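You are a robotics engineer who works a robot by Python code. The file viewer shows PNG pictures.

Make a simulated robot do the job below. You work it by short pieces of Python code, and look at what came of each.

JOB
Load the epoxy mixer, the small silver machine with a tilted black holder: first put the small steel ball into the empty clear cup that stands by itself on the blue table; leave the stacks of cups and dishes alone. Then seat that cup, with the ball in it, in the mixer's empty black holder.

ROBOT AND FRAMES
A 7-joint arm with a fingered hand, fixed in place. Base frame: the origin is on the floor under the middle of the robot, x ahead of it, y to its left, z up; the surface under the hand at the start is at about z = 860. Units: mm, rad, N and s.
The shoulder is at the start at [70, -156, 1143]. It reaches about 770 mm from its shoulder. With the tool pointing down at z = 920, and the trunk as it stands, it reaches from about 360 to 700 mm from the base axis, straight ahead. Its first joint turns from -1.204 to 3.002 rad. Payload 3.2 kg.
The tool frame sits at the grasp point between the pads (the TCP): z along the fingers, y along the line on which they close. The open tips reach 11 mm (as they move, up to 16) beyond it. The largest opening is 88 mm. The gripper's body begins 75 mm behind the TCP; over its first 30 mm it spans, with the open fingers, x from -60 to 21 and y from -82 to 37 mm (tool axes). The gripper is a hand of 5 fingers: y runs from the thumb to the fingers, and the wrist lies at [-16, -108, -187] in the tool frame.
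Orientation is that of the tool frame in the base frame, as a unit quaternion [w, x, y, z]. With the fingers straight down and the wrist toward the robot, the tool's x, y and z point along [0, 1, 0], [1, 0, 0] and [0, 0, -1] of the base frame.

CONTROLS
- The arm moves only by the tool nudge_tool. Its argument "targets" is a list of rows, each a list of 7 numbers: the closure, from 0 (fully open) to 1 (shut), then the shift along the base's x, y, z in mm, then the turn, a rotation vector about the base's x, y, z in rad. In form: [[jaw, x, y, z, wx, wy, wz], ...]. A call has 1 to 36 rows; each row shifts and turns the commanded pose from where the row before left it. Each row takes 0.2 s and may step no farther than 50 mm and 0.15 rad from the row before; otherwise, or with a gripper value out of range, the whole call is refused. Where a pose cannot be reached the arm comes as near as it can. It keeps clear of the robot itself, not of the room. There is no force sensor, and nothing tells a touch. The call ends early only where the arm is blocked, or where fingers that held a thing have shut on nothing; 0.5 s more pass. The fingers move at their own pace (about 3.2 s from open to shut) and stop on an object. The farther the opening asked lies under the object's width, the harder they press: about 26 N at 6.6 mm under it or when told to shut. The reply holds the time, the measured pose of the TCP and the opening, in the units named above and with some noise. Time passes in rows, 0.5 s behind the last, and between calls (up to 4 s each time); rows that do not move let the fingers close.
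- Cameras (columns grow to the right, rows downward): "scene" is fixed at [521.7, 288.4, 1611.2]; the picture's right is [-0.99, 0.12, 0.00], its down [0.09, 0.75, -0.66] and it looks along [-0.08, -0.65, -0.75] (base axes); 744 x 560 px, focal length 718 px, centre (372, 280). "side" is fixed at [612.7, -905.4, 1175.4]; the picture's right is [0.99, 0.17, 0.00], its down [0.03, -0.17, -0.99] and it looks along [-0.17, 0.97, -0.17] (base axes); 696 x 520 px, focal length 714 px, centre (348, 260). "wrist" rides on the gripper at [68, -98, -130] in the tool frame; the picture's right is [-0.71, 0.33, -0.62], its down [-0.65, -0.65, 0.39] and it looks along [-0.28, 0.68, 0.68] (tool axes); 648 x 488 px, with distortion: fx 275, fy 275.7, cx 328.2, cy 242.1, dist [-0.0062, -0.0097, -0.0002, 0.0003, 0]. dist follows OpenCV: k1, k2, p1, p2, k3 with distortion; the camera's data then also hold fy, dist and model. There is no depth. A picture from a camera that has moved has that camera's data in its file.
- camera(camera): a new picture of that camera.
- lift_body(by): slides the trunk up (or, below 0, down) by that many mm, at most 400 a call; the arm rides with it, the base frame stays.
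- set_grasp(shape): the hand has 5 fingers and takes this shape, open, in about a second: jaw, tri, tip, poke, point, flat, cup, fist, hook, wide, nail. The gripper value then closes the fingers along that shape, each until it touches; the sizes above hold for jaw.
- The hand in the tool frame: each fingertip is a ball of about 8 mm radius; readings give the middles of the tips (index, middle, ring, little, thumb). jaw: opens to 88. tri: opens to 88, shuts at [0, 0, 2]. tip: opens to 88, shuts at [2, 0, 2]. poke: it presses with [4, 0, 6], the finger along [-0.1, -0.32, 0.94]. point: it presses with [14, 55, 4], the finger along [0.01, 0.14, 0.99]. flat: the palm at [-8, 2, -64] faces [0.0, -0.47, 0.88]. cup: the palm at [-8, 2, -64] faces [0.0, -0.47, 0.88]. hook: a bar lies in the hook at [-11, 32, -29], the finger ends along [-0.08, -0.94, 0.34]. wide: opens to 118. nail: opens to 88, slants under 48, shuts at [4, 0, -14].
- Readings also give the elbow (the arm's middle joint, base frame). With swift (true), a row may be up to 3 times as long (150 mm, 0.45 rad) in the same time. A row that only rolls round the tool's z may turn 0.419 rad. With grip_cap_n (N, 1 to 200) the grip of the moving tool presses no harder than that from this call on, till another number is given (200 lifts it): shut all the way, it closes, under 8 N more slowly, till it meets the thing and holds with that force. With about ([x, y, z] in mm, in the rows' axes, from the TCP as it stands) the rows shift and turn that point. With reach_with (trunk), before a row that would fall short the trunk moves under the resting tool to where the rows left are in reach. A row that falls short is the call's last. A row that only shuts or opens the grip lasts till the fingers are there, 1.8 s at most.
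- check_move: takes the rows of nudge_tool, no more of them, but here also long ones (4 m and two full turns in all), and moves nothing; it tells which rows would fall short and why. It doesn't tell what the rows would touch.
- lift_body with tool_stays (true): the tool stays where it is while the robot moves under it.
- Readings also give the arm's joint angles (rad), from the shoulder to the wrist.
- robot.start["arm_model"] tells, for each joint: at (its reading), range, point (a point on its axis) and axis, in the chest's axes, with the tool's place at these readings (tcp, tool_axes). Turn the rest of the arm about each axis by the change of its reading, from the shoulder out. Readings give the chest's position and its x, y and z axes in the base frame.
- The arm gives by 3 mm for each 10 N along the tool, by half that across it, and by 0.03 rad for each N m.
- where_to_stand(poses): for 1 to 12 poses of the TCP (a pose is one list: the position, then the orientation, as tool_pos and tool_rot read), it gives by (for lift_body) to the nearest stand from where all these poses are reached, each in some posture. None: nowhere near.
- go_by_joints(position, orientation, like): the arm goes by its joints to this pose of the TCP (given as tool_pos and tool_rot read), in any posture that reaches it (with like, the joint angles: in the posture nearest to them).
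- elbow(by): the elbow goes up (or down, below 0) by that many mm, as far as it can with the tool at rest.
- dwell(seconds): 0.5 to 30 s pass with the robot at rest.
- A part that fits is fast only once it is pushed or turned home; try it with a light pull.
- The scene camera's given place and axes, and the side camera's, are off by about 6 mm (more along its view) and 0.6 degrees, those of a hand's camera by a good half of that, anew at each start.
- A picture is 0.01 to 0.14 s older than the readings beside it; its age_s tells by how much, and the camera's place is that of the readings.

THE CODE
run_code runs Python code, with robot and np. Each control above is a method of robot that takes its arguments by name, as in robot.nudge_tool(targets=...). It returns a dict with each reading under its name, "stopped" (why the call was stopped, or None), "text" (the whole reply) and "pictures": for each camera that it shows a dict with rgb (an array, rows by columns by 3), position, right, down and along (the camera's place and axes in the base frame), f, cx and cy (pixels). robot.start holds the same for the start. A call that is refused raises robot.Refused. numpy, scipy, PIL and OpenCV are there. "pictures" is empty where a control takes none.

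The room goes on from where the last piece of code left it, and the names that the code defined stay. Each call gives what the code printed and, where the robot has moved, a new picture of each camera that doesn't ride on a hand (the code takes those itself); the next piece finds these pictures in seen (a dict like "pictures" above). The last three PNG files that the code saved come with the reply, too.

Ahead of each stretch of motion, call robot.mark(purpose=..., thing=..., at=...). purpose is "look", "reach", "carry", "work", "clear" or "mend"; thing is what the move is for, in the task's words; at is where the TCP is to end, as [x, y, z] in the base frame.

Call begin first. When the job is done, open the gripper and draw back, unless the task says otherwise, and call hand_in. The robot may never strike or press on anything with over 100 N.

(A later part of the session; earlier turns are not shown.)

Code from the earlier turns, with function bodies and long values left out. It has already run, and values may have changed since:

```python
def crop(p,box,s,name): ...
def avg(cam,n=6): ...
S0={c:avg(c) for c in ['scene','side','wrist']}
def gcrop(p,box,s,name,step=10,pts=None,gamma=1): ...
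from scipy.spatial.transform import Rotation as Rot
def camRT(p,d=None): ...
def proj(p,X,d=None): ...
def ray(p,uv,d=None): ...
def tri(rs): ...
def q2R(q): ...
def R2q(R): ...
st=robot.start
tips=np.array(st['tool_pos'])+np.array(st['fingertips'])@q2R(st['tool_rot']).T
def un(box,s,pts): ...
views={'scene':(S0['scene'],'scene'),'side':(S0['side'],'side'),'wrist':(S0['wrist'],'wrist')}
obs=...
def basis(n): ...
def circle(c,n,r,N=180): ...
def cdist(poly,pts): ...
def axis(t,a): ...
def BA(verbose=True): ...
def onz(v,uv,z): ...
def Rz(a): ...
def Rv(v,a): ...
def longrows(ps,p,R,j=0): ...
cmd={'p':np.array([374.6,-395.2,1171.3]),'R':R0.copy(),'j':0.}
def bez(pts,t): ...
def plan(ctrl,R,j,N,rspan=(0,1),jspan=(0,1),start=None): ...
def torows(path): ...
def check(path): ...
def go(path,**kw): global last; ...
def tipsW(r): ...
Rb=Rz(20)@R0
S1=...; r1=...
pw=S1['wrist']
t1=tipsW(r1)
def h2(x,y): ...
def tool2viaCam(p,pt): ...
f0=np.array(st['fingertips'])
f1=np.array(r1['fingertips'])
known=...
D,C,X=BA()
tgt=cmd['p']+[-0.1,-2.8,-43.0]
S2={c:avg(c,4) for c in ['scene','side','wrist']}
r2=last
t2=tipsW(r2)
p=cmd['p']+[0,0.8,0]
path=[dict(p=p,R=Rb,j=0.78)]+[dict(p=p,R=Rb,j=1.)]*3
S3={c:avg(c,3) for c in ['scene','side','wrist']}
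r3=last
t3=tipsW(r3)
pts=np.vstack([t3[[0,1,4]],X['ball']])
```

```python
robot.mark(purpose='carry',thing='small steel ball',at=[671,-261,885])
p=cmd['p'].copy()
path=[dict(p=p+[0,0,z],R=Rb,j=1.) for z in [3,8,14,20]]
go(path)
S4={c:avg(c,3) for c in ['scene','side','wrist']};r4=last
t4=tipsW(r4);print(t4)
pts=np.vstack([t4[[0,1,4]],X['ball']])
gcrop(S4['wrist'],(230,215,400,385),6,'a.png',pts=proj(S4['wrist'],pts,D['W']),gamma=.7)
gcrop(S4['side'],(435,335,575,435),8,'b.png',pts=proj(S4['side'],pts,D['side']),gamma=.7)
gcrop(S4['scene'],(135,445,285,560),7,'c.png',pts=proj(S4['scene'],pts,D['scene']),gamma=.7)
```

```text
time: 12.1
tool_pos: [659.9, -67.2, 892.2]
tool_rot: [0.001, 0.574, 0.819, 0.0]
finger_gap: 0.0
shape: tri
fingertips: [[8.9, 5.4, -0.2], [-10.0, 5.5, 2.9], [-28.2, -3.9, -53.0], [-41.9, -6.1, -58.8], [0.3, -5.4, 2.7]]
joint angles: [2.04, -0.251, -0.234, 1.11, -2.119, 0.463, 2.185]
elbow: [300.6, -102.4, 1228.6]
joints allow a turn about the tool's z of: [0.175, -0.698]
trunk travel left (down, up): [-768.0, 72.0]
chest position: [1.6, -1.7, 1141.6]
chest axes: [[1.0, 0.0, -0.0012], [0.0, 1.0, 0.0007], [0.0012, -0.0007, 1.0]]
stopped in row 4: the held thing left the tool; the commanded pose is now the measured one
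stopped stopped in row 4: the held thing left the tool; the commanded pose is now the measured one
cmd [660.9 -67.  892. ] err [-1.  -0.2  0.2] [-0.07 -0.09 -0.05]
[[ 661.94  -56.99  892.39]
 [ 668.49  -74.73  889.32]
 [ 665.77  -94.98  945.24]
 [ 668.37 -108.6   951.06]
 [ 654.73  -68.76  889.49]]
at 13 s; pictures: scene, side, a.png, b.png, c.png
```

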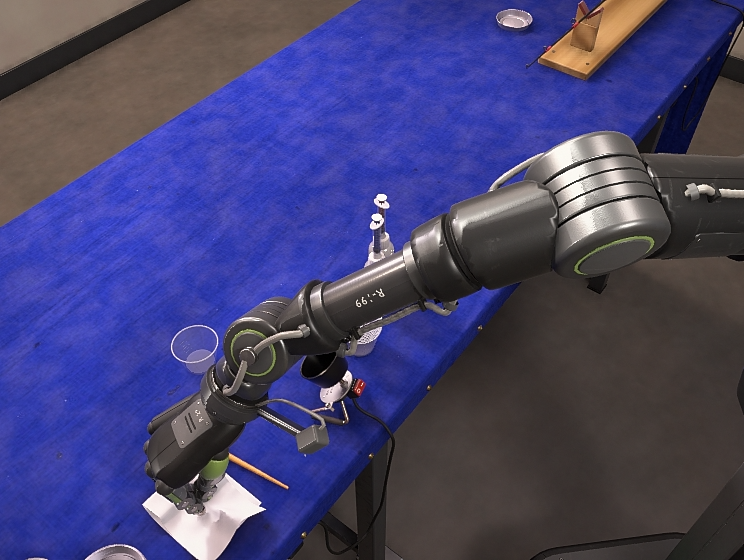

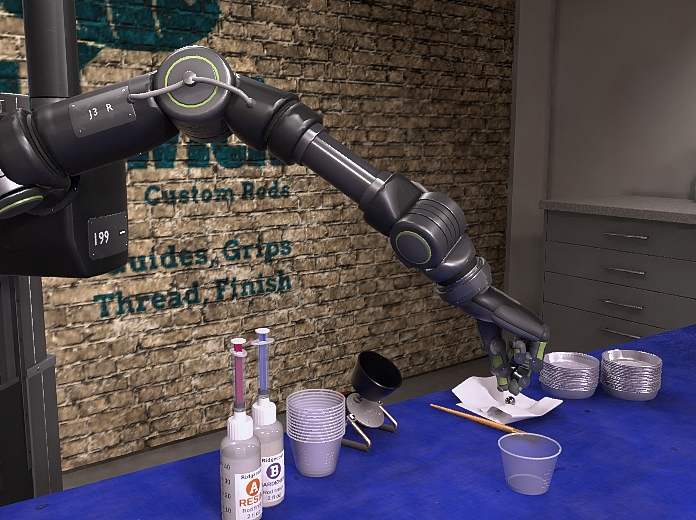

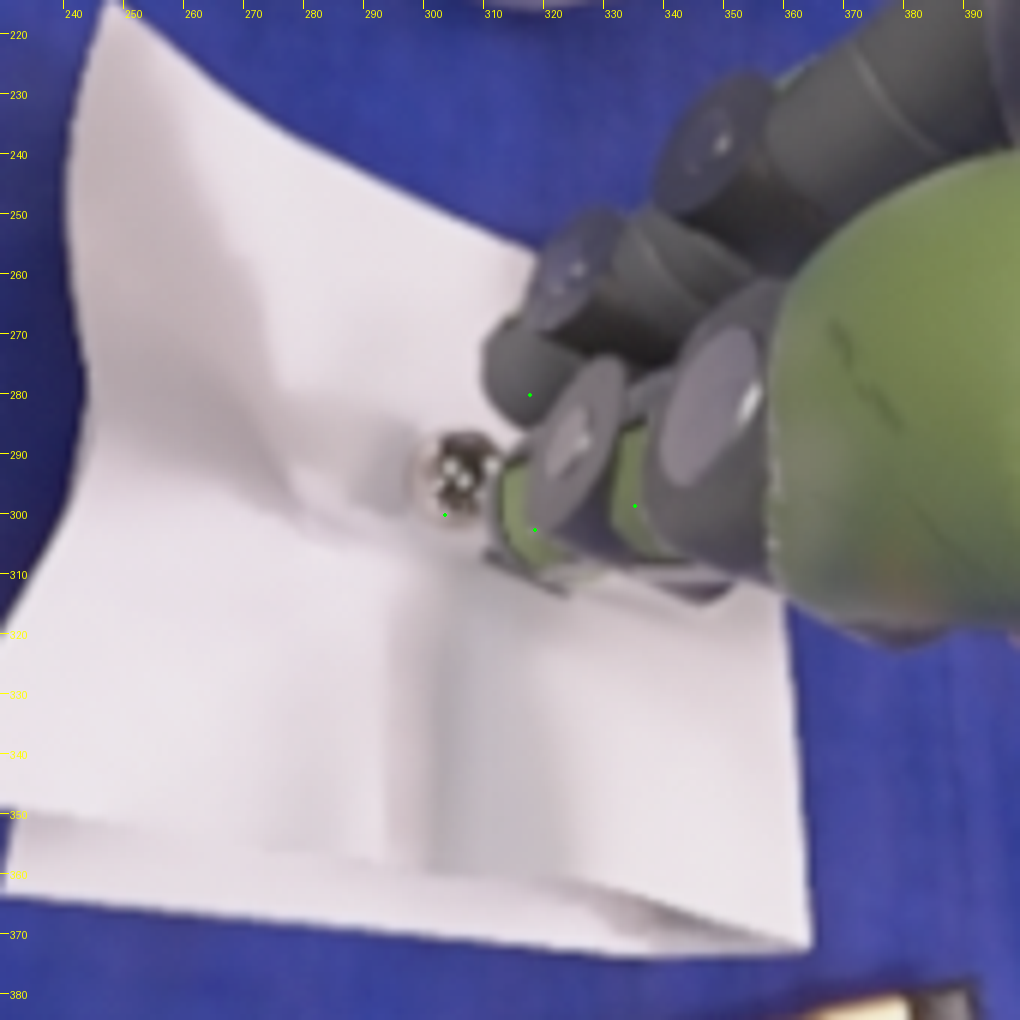

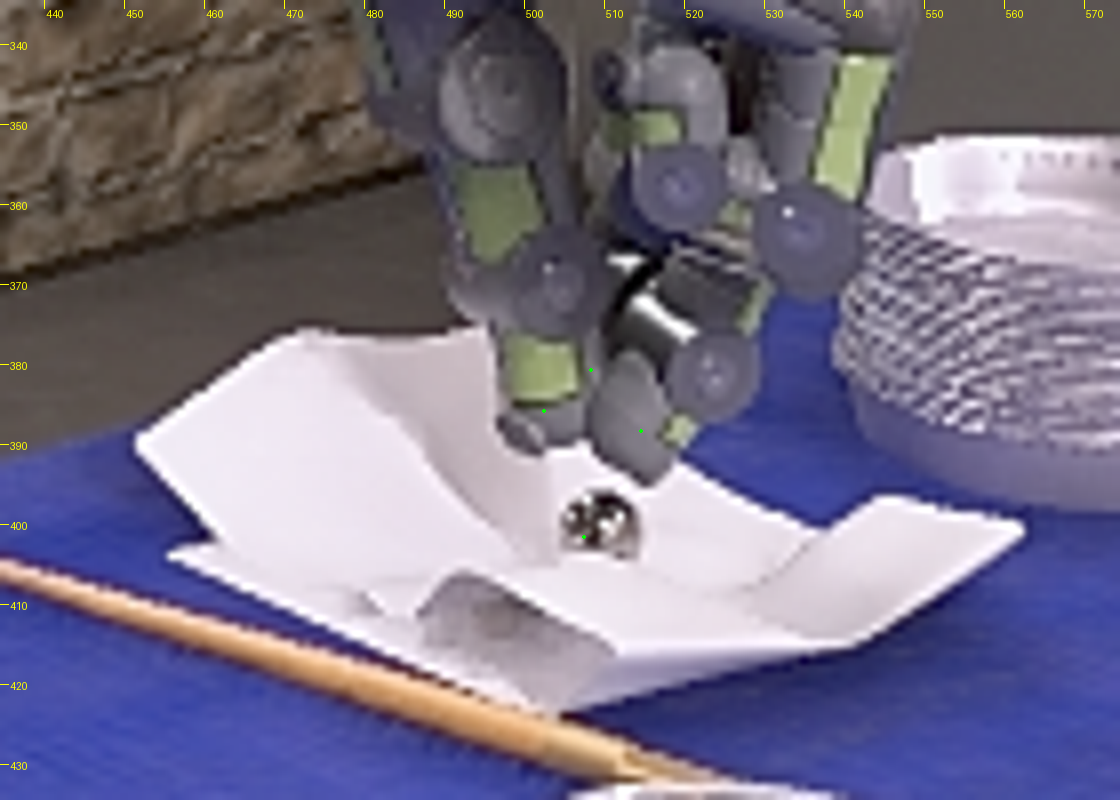

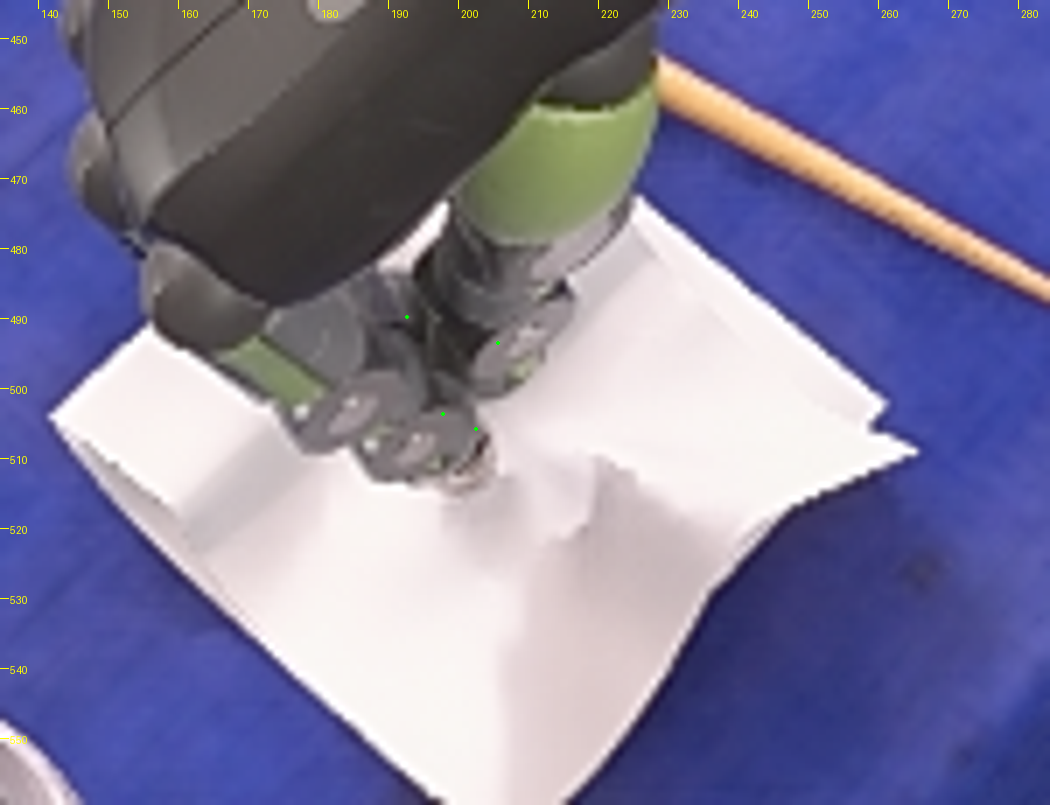

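```python
robot.mark(purpose='mend',thing='small steel ball',at=[664,-62,866])
r5=robot.set_grasp(shape='nail');print(r5['text'])
cmd.update(p=np.array(r5['tool_pos']),R=Rb,j=0.)
S5={c:avg(c,5) for c in ['scene','side','wrist']}
t5=tipsW(r5);print(t5)
pts=np.vstack([t5[[0,1,4]],X['ball']])
gcrop(S5['wrist'],(230,215,400,385),6,'a.png',pts=proj(S5['wrist'],pts,D['W']),gamma=1)
gcrop(S5['side'],(435,335,575,435),8,'b.png',pts=proj(S5['side'],pts,D['side']),gamma=.8)
gcrop(S5['scene'],(135,445,285,560),7,'c.png',pts=proj(S5['scene'],pts,D['scene']),gamma=1)
```

```text
time: 13.4
tool_pos: [659.9, -67.3, 892.1]
tool_rot: [0.001, 0.574, 0.819, 0.0]
finger_gap: 81.7
shape: nail
fingertips: [[3.0, 44.0, 0.0], [-10.2, -3.1, -37.9], [-27.9, -4.6, -46.9], [-41.6, -6.4, -54.0], [-0.1, -49.0, 2.6]]
joint angles: [2.04, -0.251, -0.234, 1.11, -2.119, 0.463, 2.185]
elbow: [300.6, -102.4, 1228.6]
trunk travel left (down, up): [-768.0, 72.0]
chest position: [1.6, -1.7, 1141.6]
chest axes: [[1.0, 0.0, -0.0012], [0.0, 1.0, 0.0007], [0.0012, -0.0007, 1.0]]
[[ 700.24  -49.47  892.15]
 [ 660.4   -77.9   930.01]
 [ 665.02  -95.04  939.04]
 [ 667.99 -108.53  946.16]
 [ 613.88  -84.12  889.44]]
at 14 s; pictures: scene, side, a.png, b.png, c.png
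```

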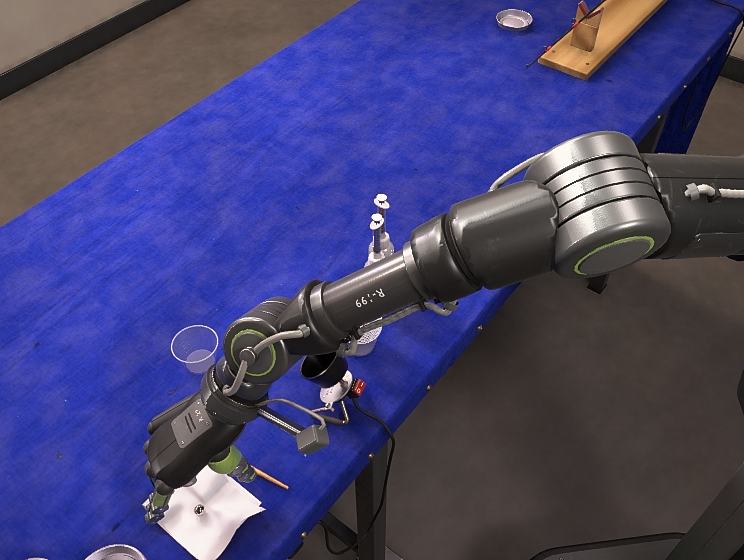

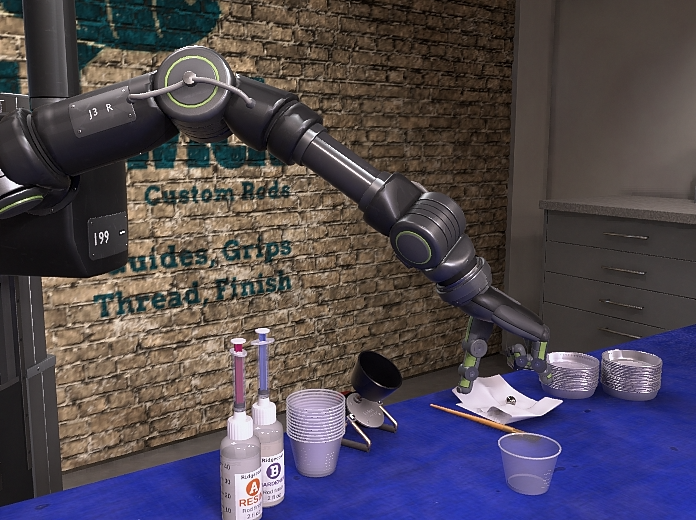

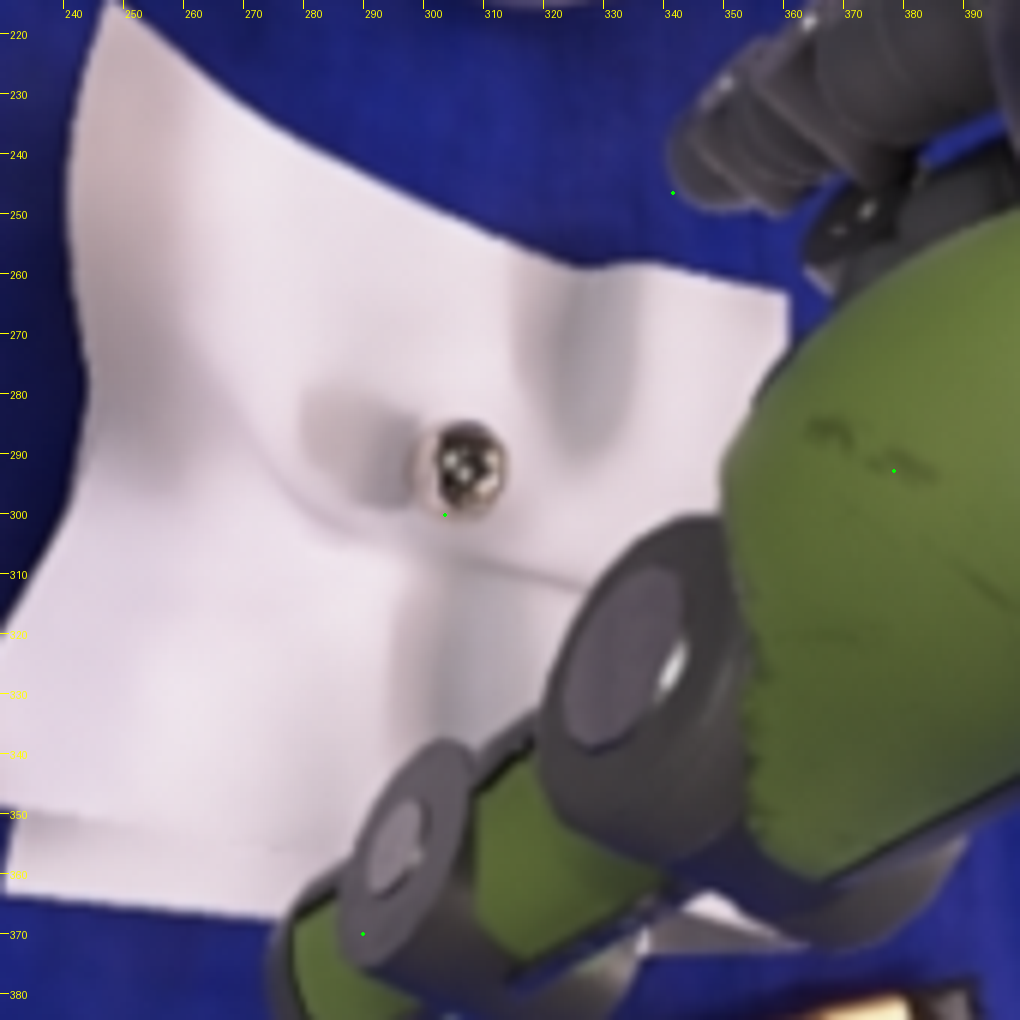

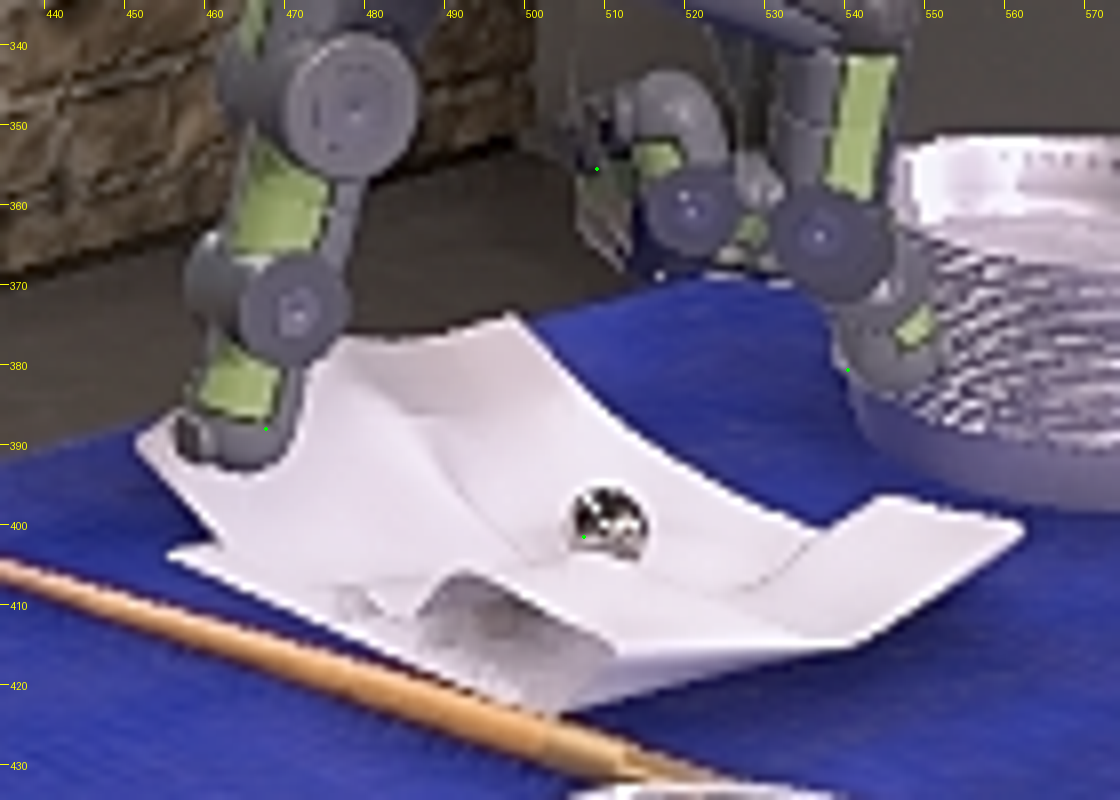

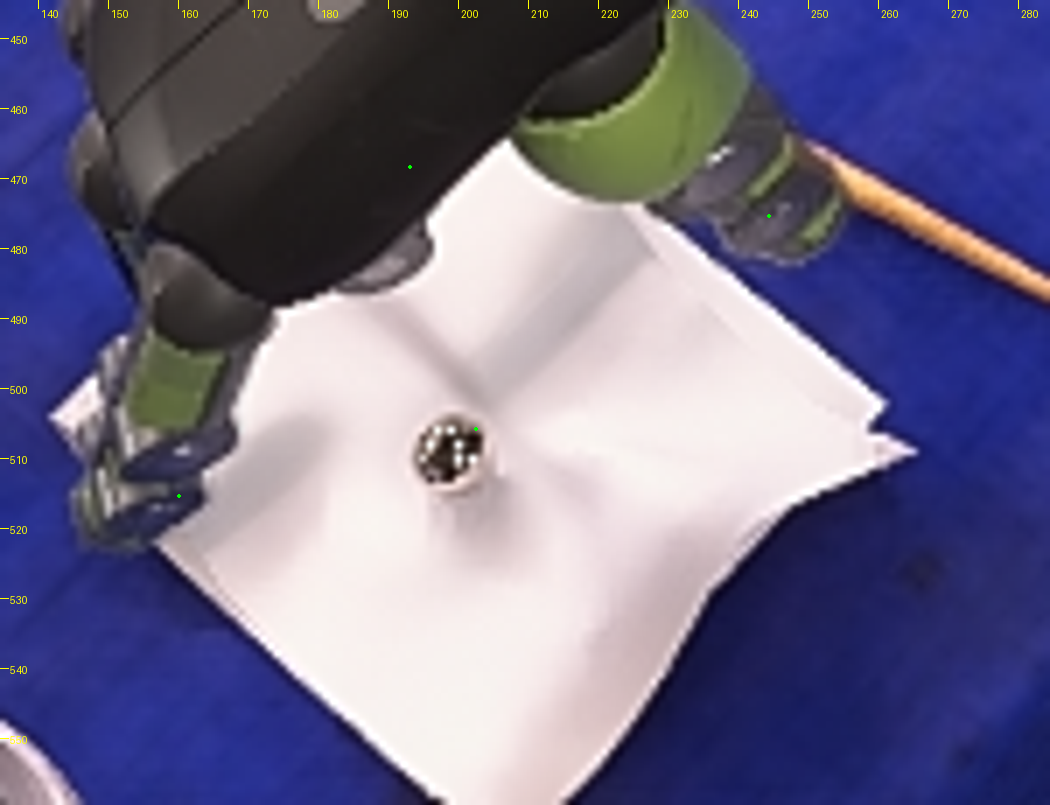

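```python
def tri3(S,**uv):
    return tri([ray(S[c],u,D['W'] if c=='wrist' else D[c]) for c,u in uv.items()])
B,e=tri3(S5,wrist=(306,292.8),side=(510.8,400.4),scene=(198.7,509.3));print(B,e)
xy=B-Rb@np.array([3.5,0,0])
path=plan([[xy[0],xy[1],892],[xy[0],xy[1],890]],Rb,0.6,9)
path+=plan([[xy[0],xy[1],876]],Rb,0.73,5,jspan=(0,.4),start=path[-1])
go(path)
def look(n=4,extra=None,wb=(260,225,400,355),sb=(465,340,565,425),cb=(155,455,255,545)):
    S={c:avg(c,n) for c in ['scene','side','wrist']}
    t=tipsW(last);print(t)
    pts=np.vstack([t[[0,1,4]]]+([extra] if extra is not None else []))
    gcrop(S['wrist'],wb,1000//(wb[2]-wb[0]),'a.png',pts=proj(S['wrist'],pts,D['W']),gamma=.8)
    gcrop(S['side'],sb,1000//(sb[2]-sb[0]),'b.png',pts=proj(S['side'],pts,D['side']),gamma=.8)
    gcrop(S['scene'],cb,1000//(cb[2]-cb[0]),'c.png',pts=proj(S['scene'],pts,D['scene']),gamma=.8)
    return S
S6=look(extra=B);r6=last
```

```text
[665.6  -61.74 869.66] [np.float64(0.5648229903945189), np.float64(0.18948595318684322), np.float64(0.4425813090278692)]
time: 18.6
tool_pos: [667.1, -64.9, 876.0]
tool_rot: [0.001, 0.574, 0.819, 0.0]
finger_gap: 22.6
shape: nail
fingertips: [[3.7, 18.4, -12.7], [-10.2, -1.1, -39.9], [-28.3, -4.1, -48.9], [-42.9, -6.5, -52.8], [3.2, -21.0, -12.1]]
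joint angles: [1.96, -0.253, -0.26, 1.025, -2.117, 0.466, 2.21]
elbow: [304.7, -101.2, 1208.4]
joints allow a turn about the tool's z of: [0.175, -0.524]
trunk travel left (down, up): [-768.0, 72.0]
chest position: [1.6, -1.7, 1141.6]
chest axes: [[1.0, 0.0, -0.0013], [0.0, 1.0, 0.0007], [0.0013, -0.0007, 1.0]]
stopped None
cmd [666.8  -65.03 876.  ] err [0.3  0.13 0.  ] [-0.07 -0.09 -0.05]
[[ 683.11  -55.13  888.72]
 [ 669.48  -74.82  915.92]
 [ 672.82  -92.84  924.94]
 [ 675.54 -107.38  928.86]
 [ 646.25  -69.04  888.07]]
at 19 s; pictures: scene, side, a.png, b.png, c.png
```

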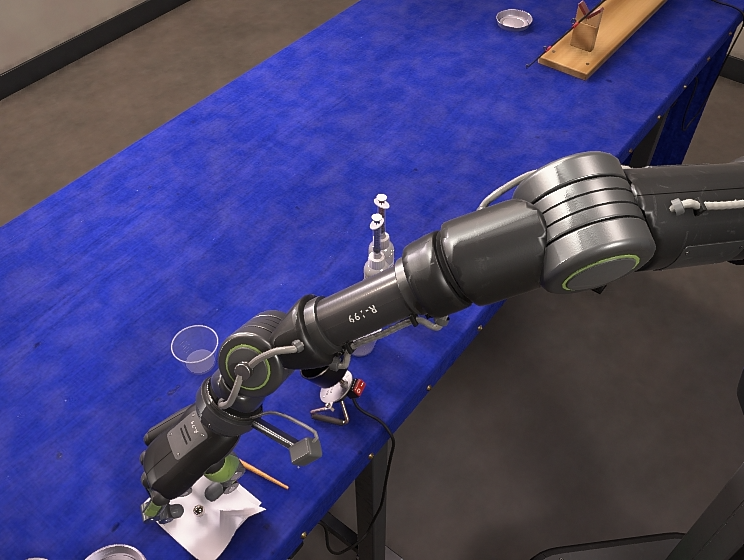

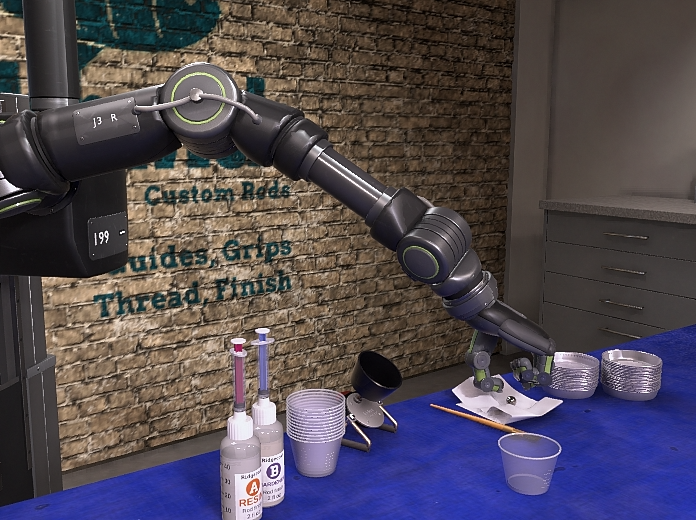

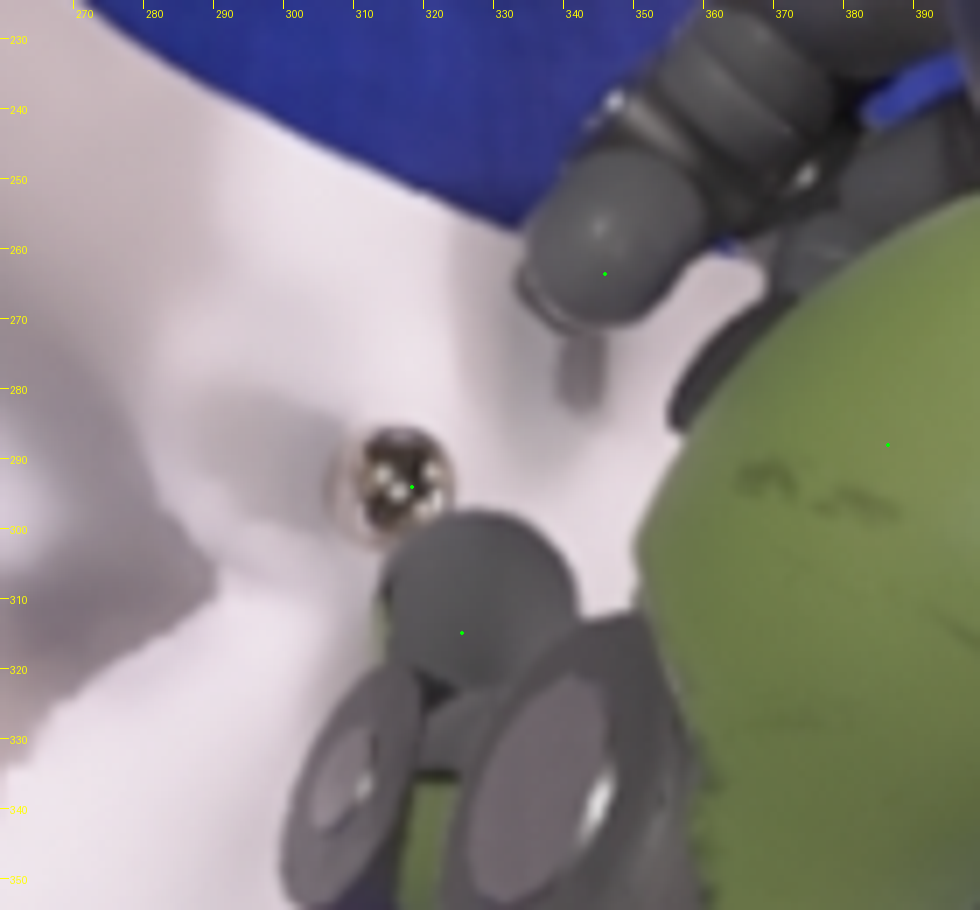

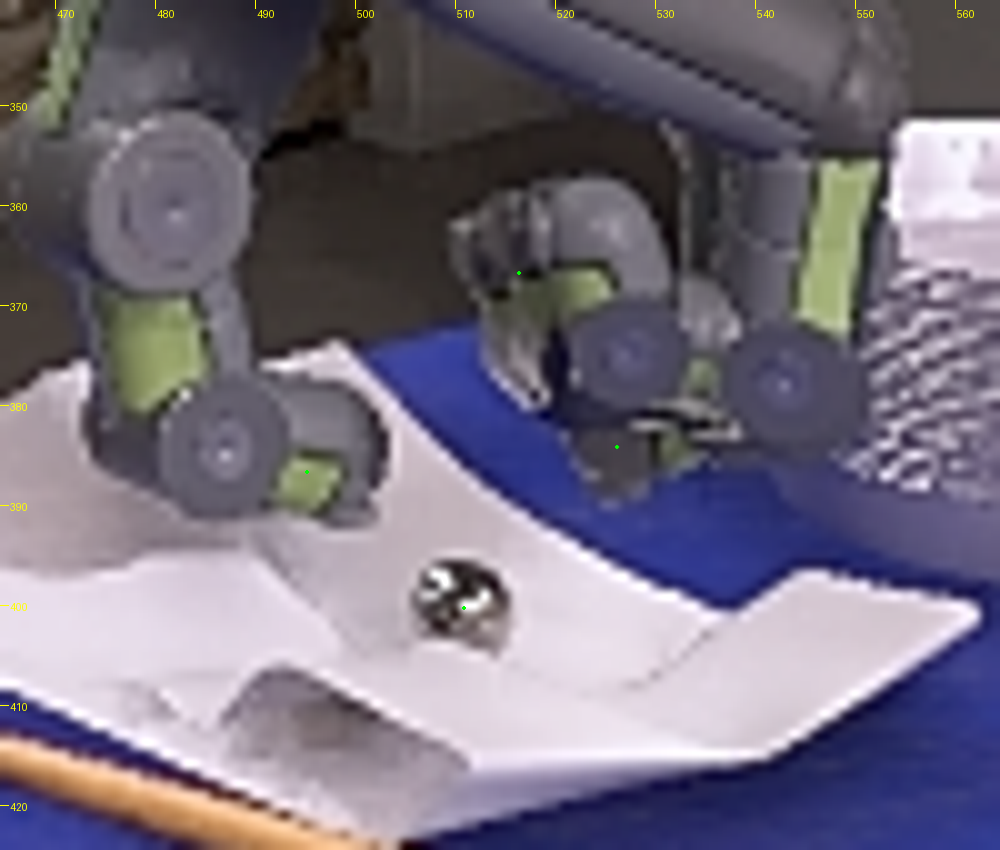

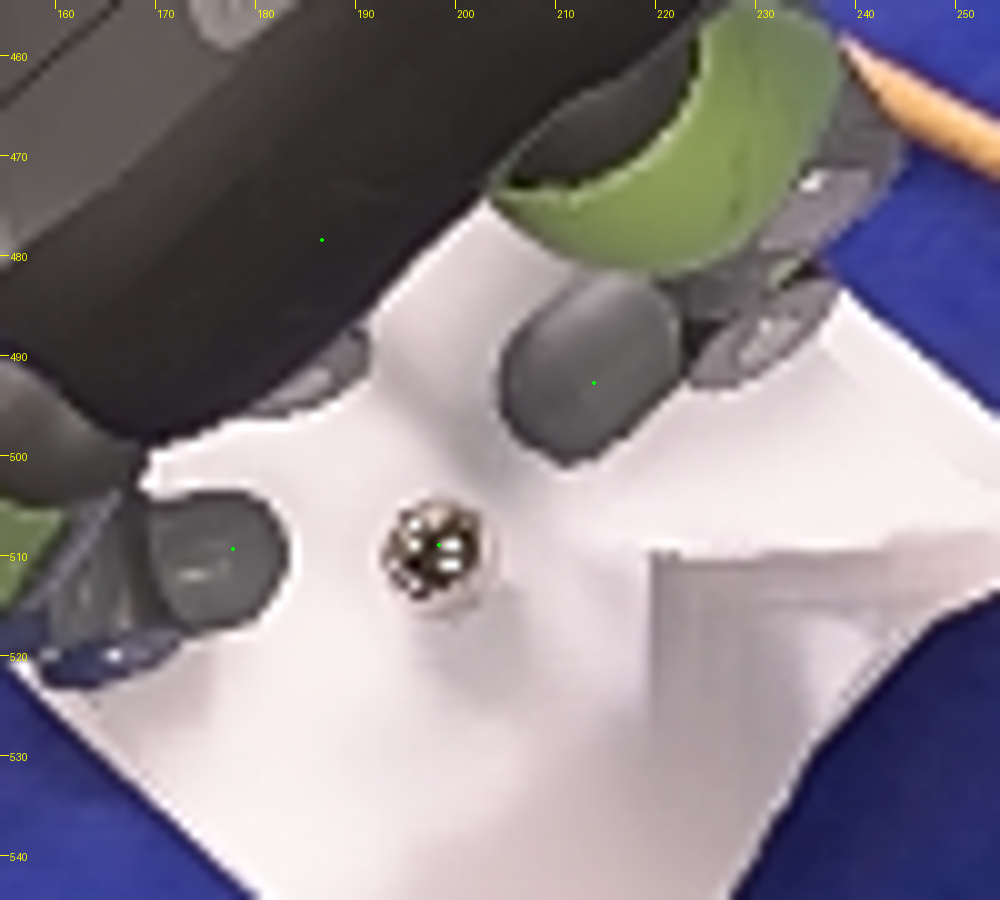

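```python
B,e=tri3(S6,wrist=(315.8,293.8),side=(510.6,400.2),scene=(198.4,510));print(B,e)
Th,e=tri3(S6,wrist=(328,311.5),side=(496.4,384.7),scene=(212,493.2));print(Th,e)
In,e=tri3(S6,wrist=(345,260.3),side=(527.3,383.5),scene=(176.3,510.3));print(In,e)
tcp=S6['wrist']['position']-Rb@[68.2,-98,-130];print(tcp)
for q in (B,Th,In): print(Rb.T@(q-np.array(r6['tool_pos'])))
for i in range(3):
    w=robot.camera(camera='wrist')['pictures']['wrist'];print(w['position'],w['along']*100,w['right']*100)
print('fixed only',tri3(S6,side=(510.6,400.2),scene=(198.4,510)),tri3(S6,side=(496.4,384.7),scene=(212,493.2)),tri3(S6,side=(527.3,383.5),scene=(176.3,510.3)))
```

```text
[665.26 -60.68 869.05] [np.float64(0.6422735835134737), np.float64(0.2832793694063549), np.float64(0.47933319191965634)]
[647.64 -67.97 890.15] [np.float64(0.25036787633233193), np.float64(0.13942293536211556), np.float64(0.2828823439020331)]
[684.41 -53.57 889.03] [np.float64(0.6803177250695961), np.float64(0.1695718961888488), np.float64(0.611679342267694)]
[666.42 -62.97 876.  ]
[ 4.6  -0.29  6.95]
[  3.77 -19.34 -14.15]
[  4.72  20.14 -13.03]
[ 551.   -32.4 1006. ] [ 73.41  -3.12 -67.83] [ 55.43 -54.96  62.5 ]
[ 551.   -32.4 1006. ] [ 73.41  -3.12 -67.83] [ 55.43 -54.96  62.5 ]
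[ 551.   -32.4 1006. ] [ 73.41  -3.12 -67.83] [ 55.43 -54.96  62.5 ]
fixed only (array([665.48, -60.71, 869.39]), [np.float64(0.17357002556297674), np.float64(0.17357002556298146)]) (array([647.71, -67.79, 890.23]), [np.float64(0.15742628400167769), np.float64(0.1574262840016788)]) (array([684.51, -54.11, 889.32]), [np.float64(0.005139993159969692), np.float64(0.005139993159943759)])
at 19 s; pictures: none, as the robot has not moved
```

```python
robot.mark(purpose='mend',thing='small steel ball',at=[666.5,-65,856])
path=plan([cmd['p']+[-0.4,0.1,-20]],Rb,0.73,5)
go(path)
S7=look(extra=B,sb=(465,350,565,430));r7=last
```

```text
time: 20.2
tool_pos: [667.4, -65.0, 856.2]
tool_rot: [0.001, 0.574, 0.819, -0.001]
finger_gap: 23.4
shape: nail
fingertips: [[4.2, 19.5, -13.4], [-9.1, 0.0, -39.6], [-27.7, -4.5, -47.1], [-42.9, -6.5, -52.8], [3.0, -19.4, -12.4]]
joint angles: [1.909, -0.244, -0.255, 0.998, -2.101, 0.438, 2.183]
elbow: [309.9, -103.1, 1198.4]
joints allow a turn about the tool's z of: [0.175, -0.524]
trunk travel left (down, up): [-768.0, 72.0]
chest position: [1.6, -1.7, 1141.6]
chest axes: [[1.0, 0.0, -0.0013], [0.0, 1.0, 0.0007], [0.0013, -0.0007, 1.0]]
stopped None
cmd [666.4  -64.93 856.  ] err [ 1.   -0.07  0.2 ] [-0.16 -0.03 -0.05]
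[[ 684.29  -54.36  869.58]
 [ 670.49  -73.44  895.83]
 [ 672.6   -92.44  903.38]
 [ 675.9  -107.4   909.12]
 [ 648.13  -68.76  868.6 ]]
at 20 s; pictures: scene, side, a.png, b.png, c.png
```

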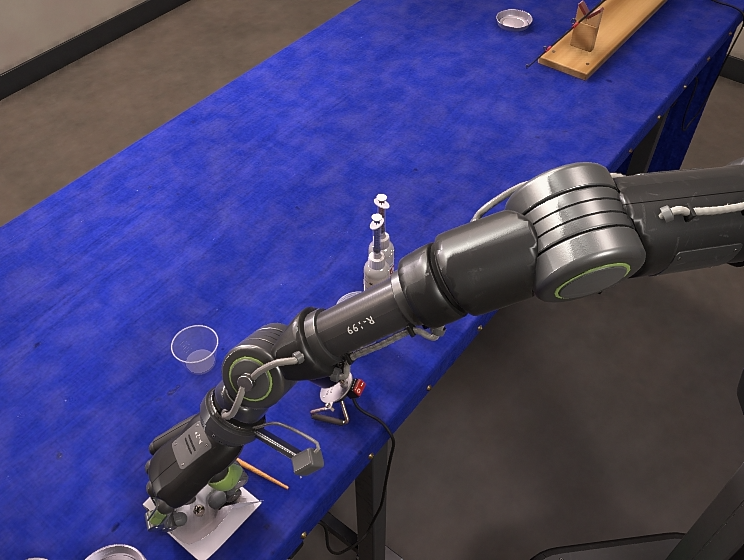

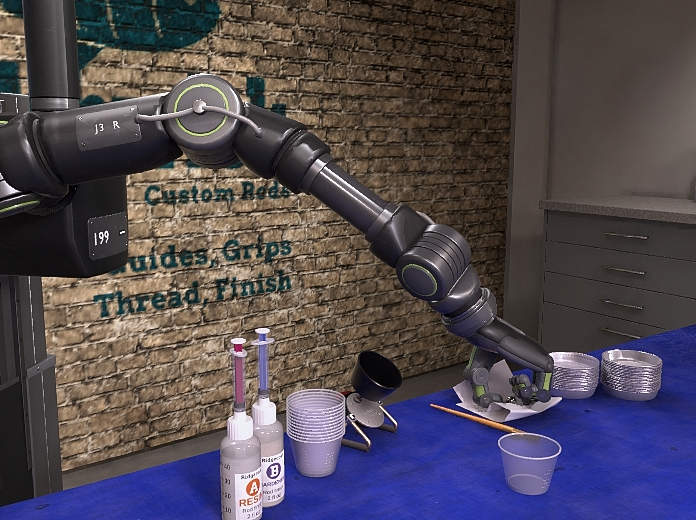

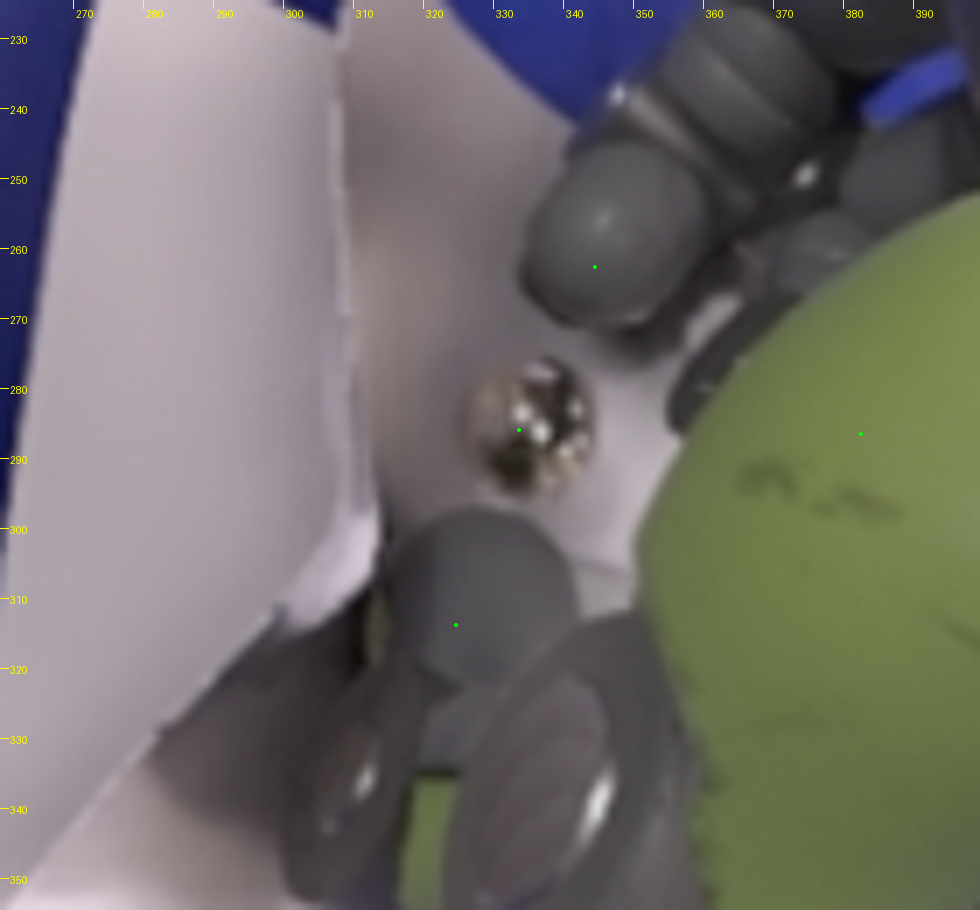

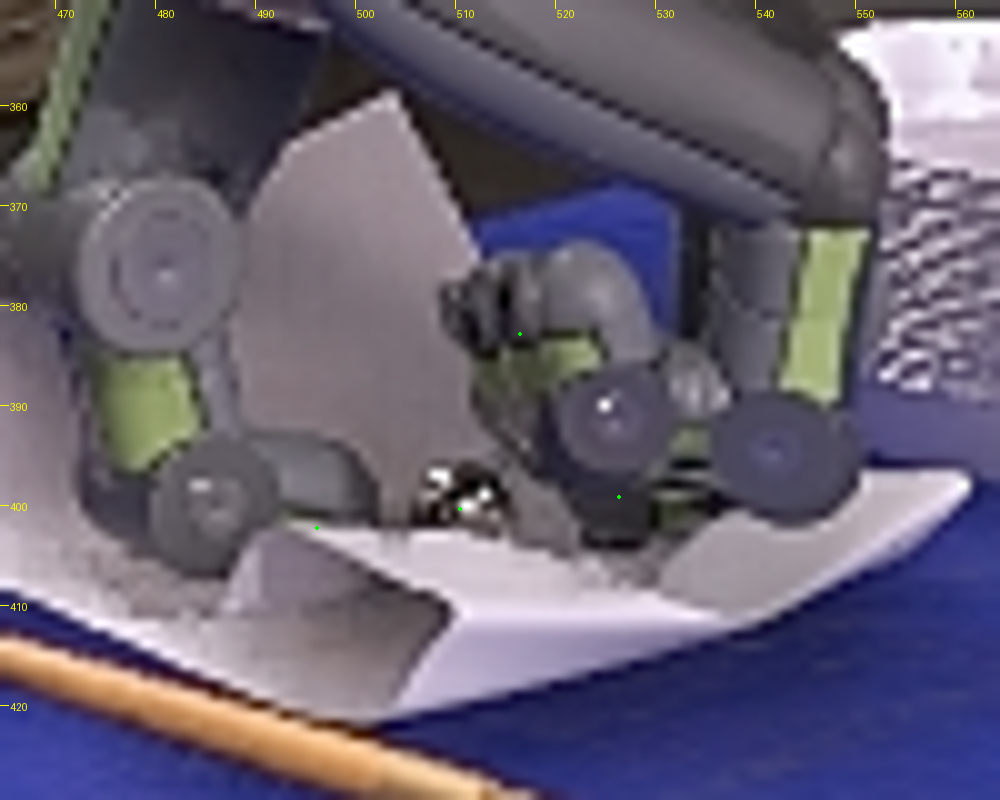

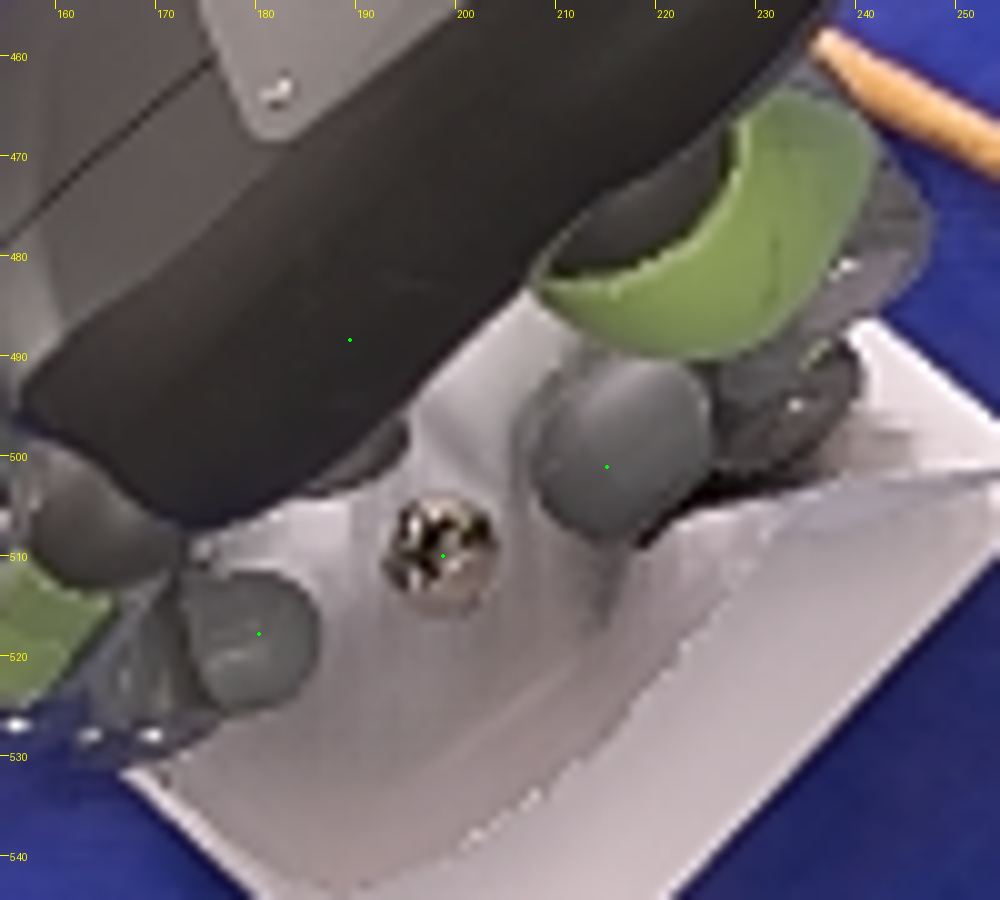

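```python
p=cmd['p']+[0,0,-0.5]
path=[dict(p=p,R=Rb,j=1.)]*3
go(path,grip_cap_n=3)
S8=look(extra=B,sb=(465,350,565,430));r8=last
```

```text
time: 22.1
tool_pos: [667.8, -64.7, 855.1]
tool_rot: [0.001, 0.574, 0.819, -0.001]
finger_gap: 7.5
shape: nail
fingertips: [[5.8, 10.2, -14.8], [-10.0, -0.8, -45.3], [-27.7, -3.4, -50.3], [-41.9, -6.1, -55.8], [2.0, -14.9, -13.5]]
joint angles: [1.906, -0.244, -0.257, 0.995, -2.101, 0.438, 2.183]
elbow: [305.4, -101.4, 1197.6]
joints allow a turn about the tool's z of: [0.175, -0.524]
trunk travel left (down, up): [-768.0, 72.0]
chest position: [1.4, -1.6, 1141.6]
chest axes: [[1.0, 0.0, -0.001], [0.0, 1.0, 0.0006], [0.001, -0.0006, 1.0]]
stopped None
cmd [666.4  -64.93 855.5 ] err [ 1.4   0.23 -0.4 ] [-0.16 -0.03 -0.05]
[[ 675.4   -55.73  869.88]
 [ 670.44  -74.25  900.43]
 [ 674.03  -91.76  905.48]
 [ 676.34 -106.01  911.02]
 [ 653.11  -67.87  868.6 ]]
at 22 s; pictures: scene, side, a.png, b.png, c.png
```

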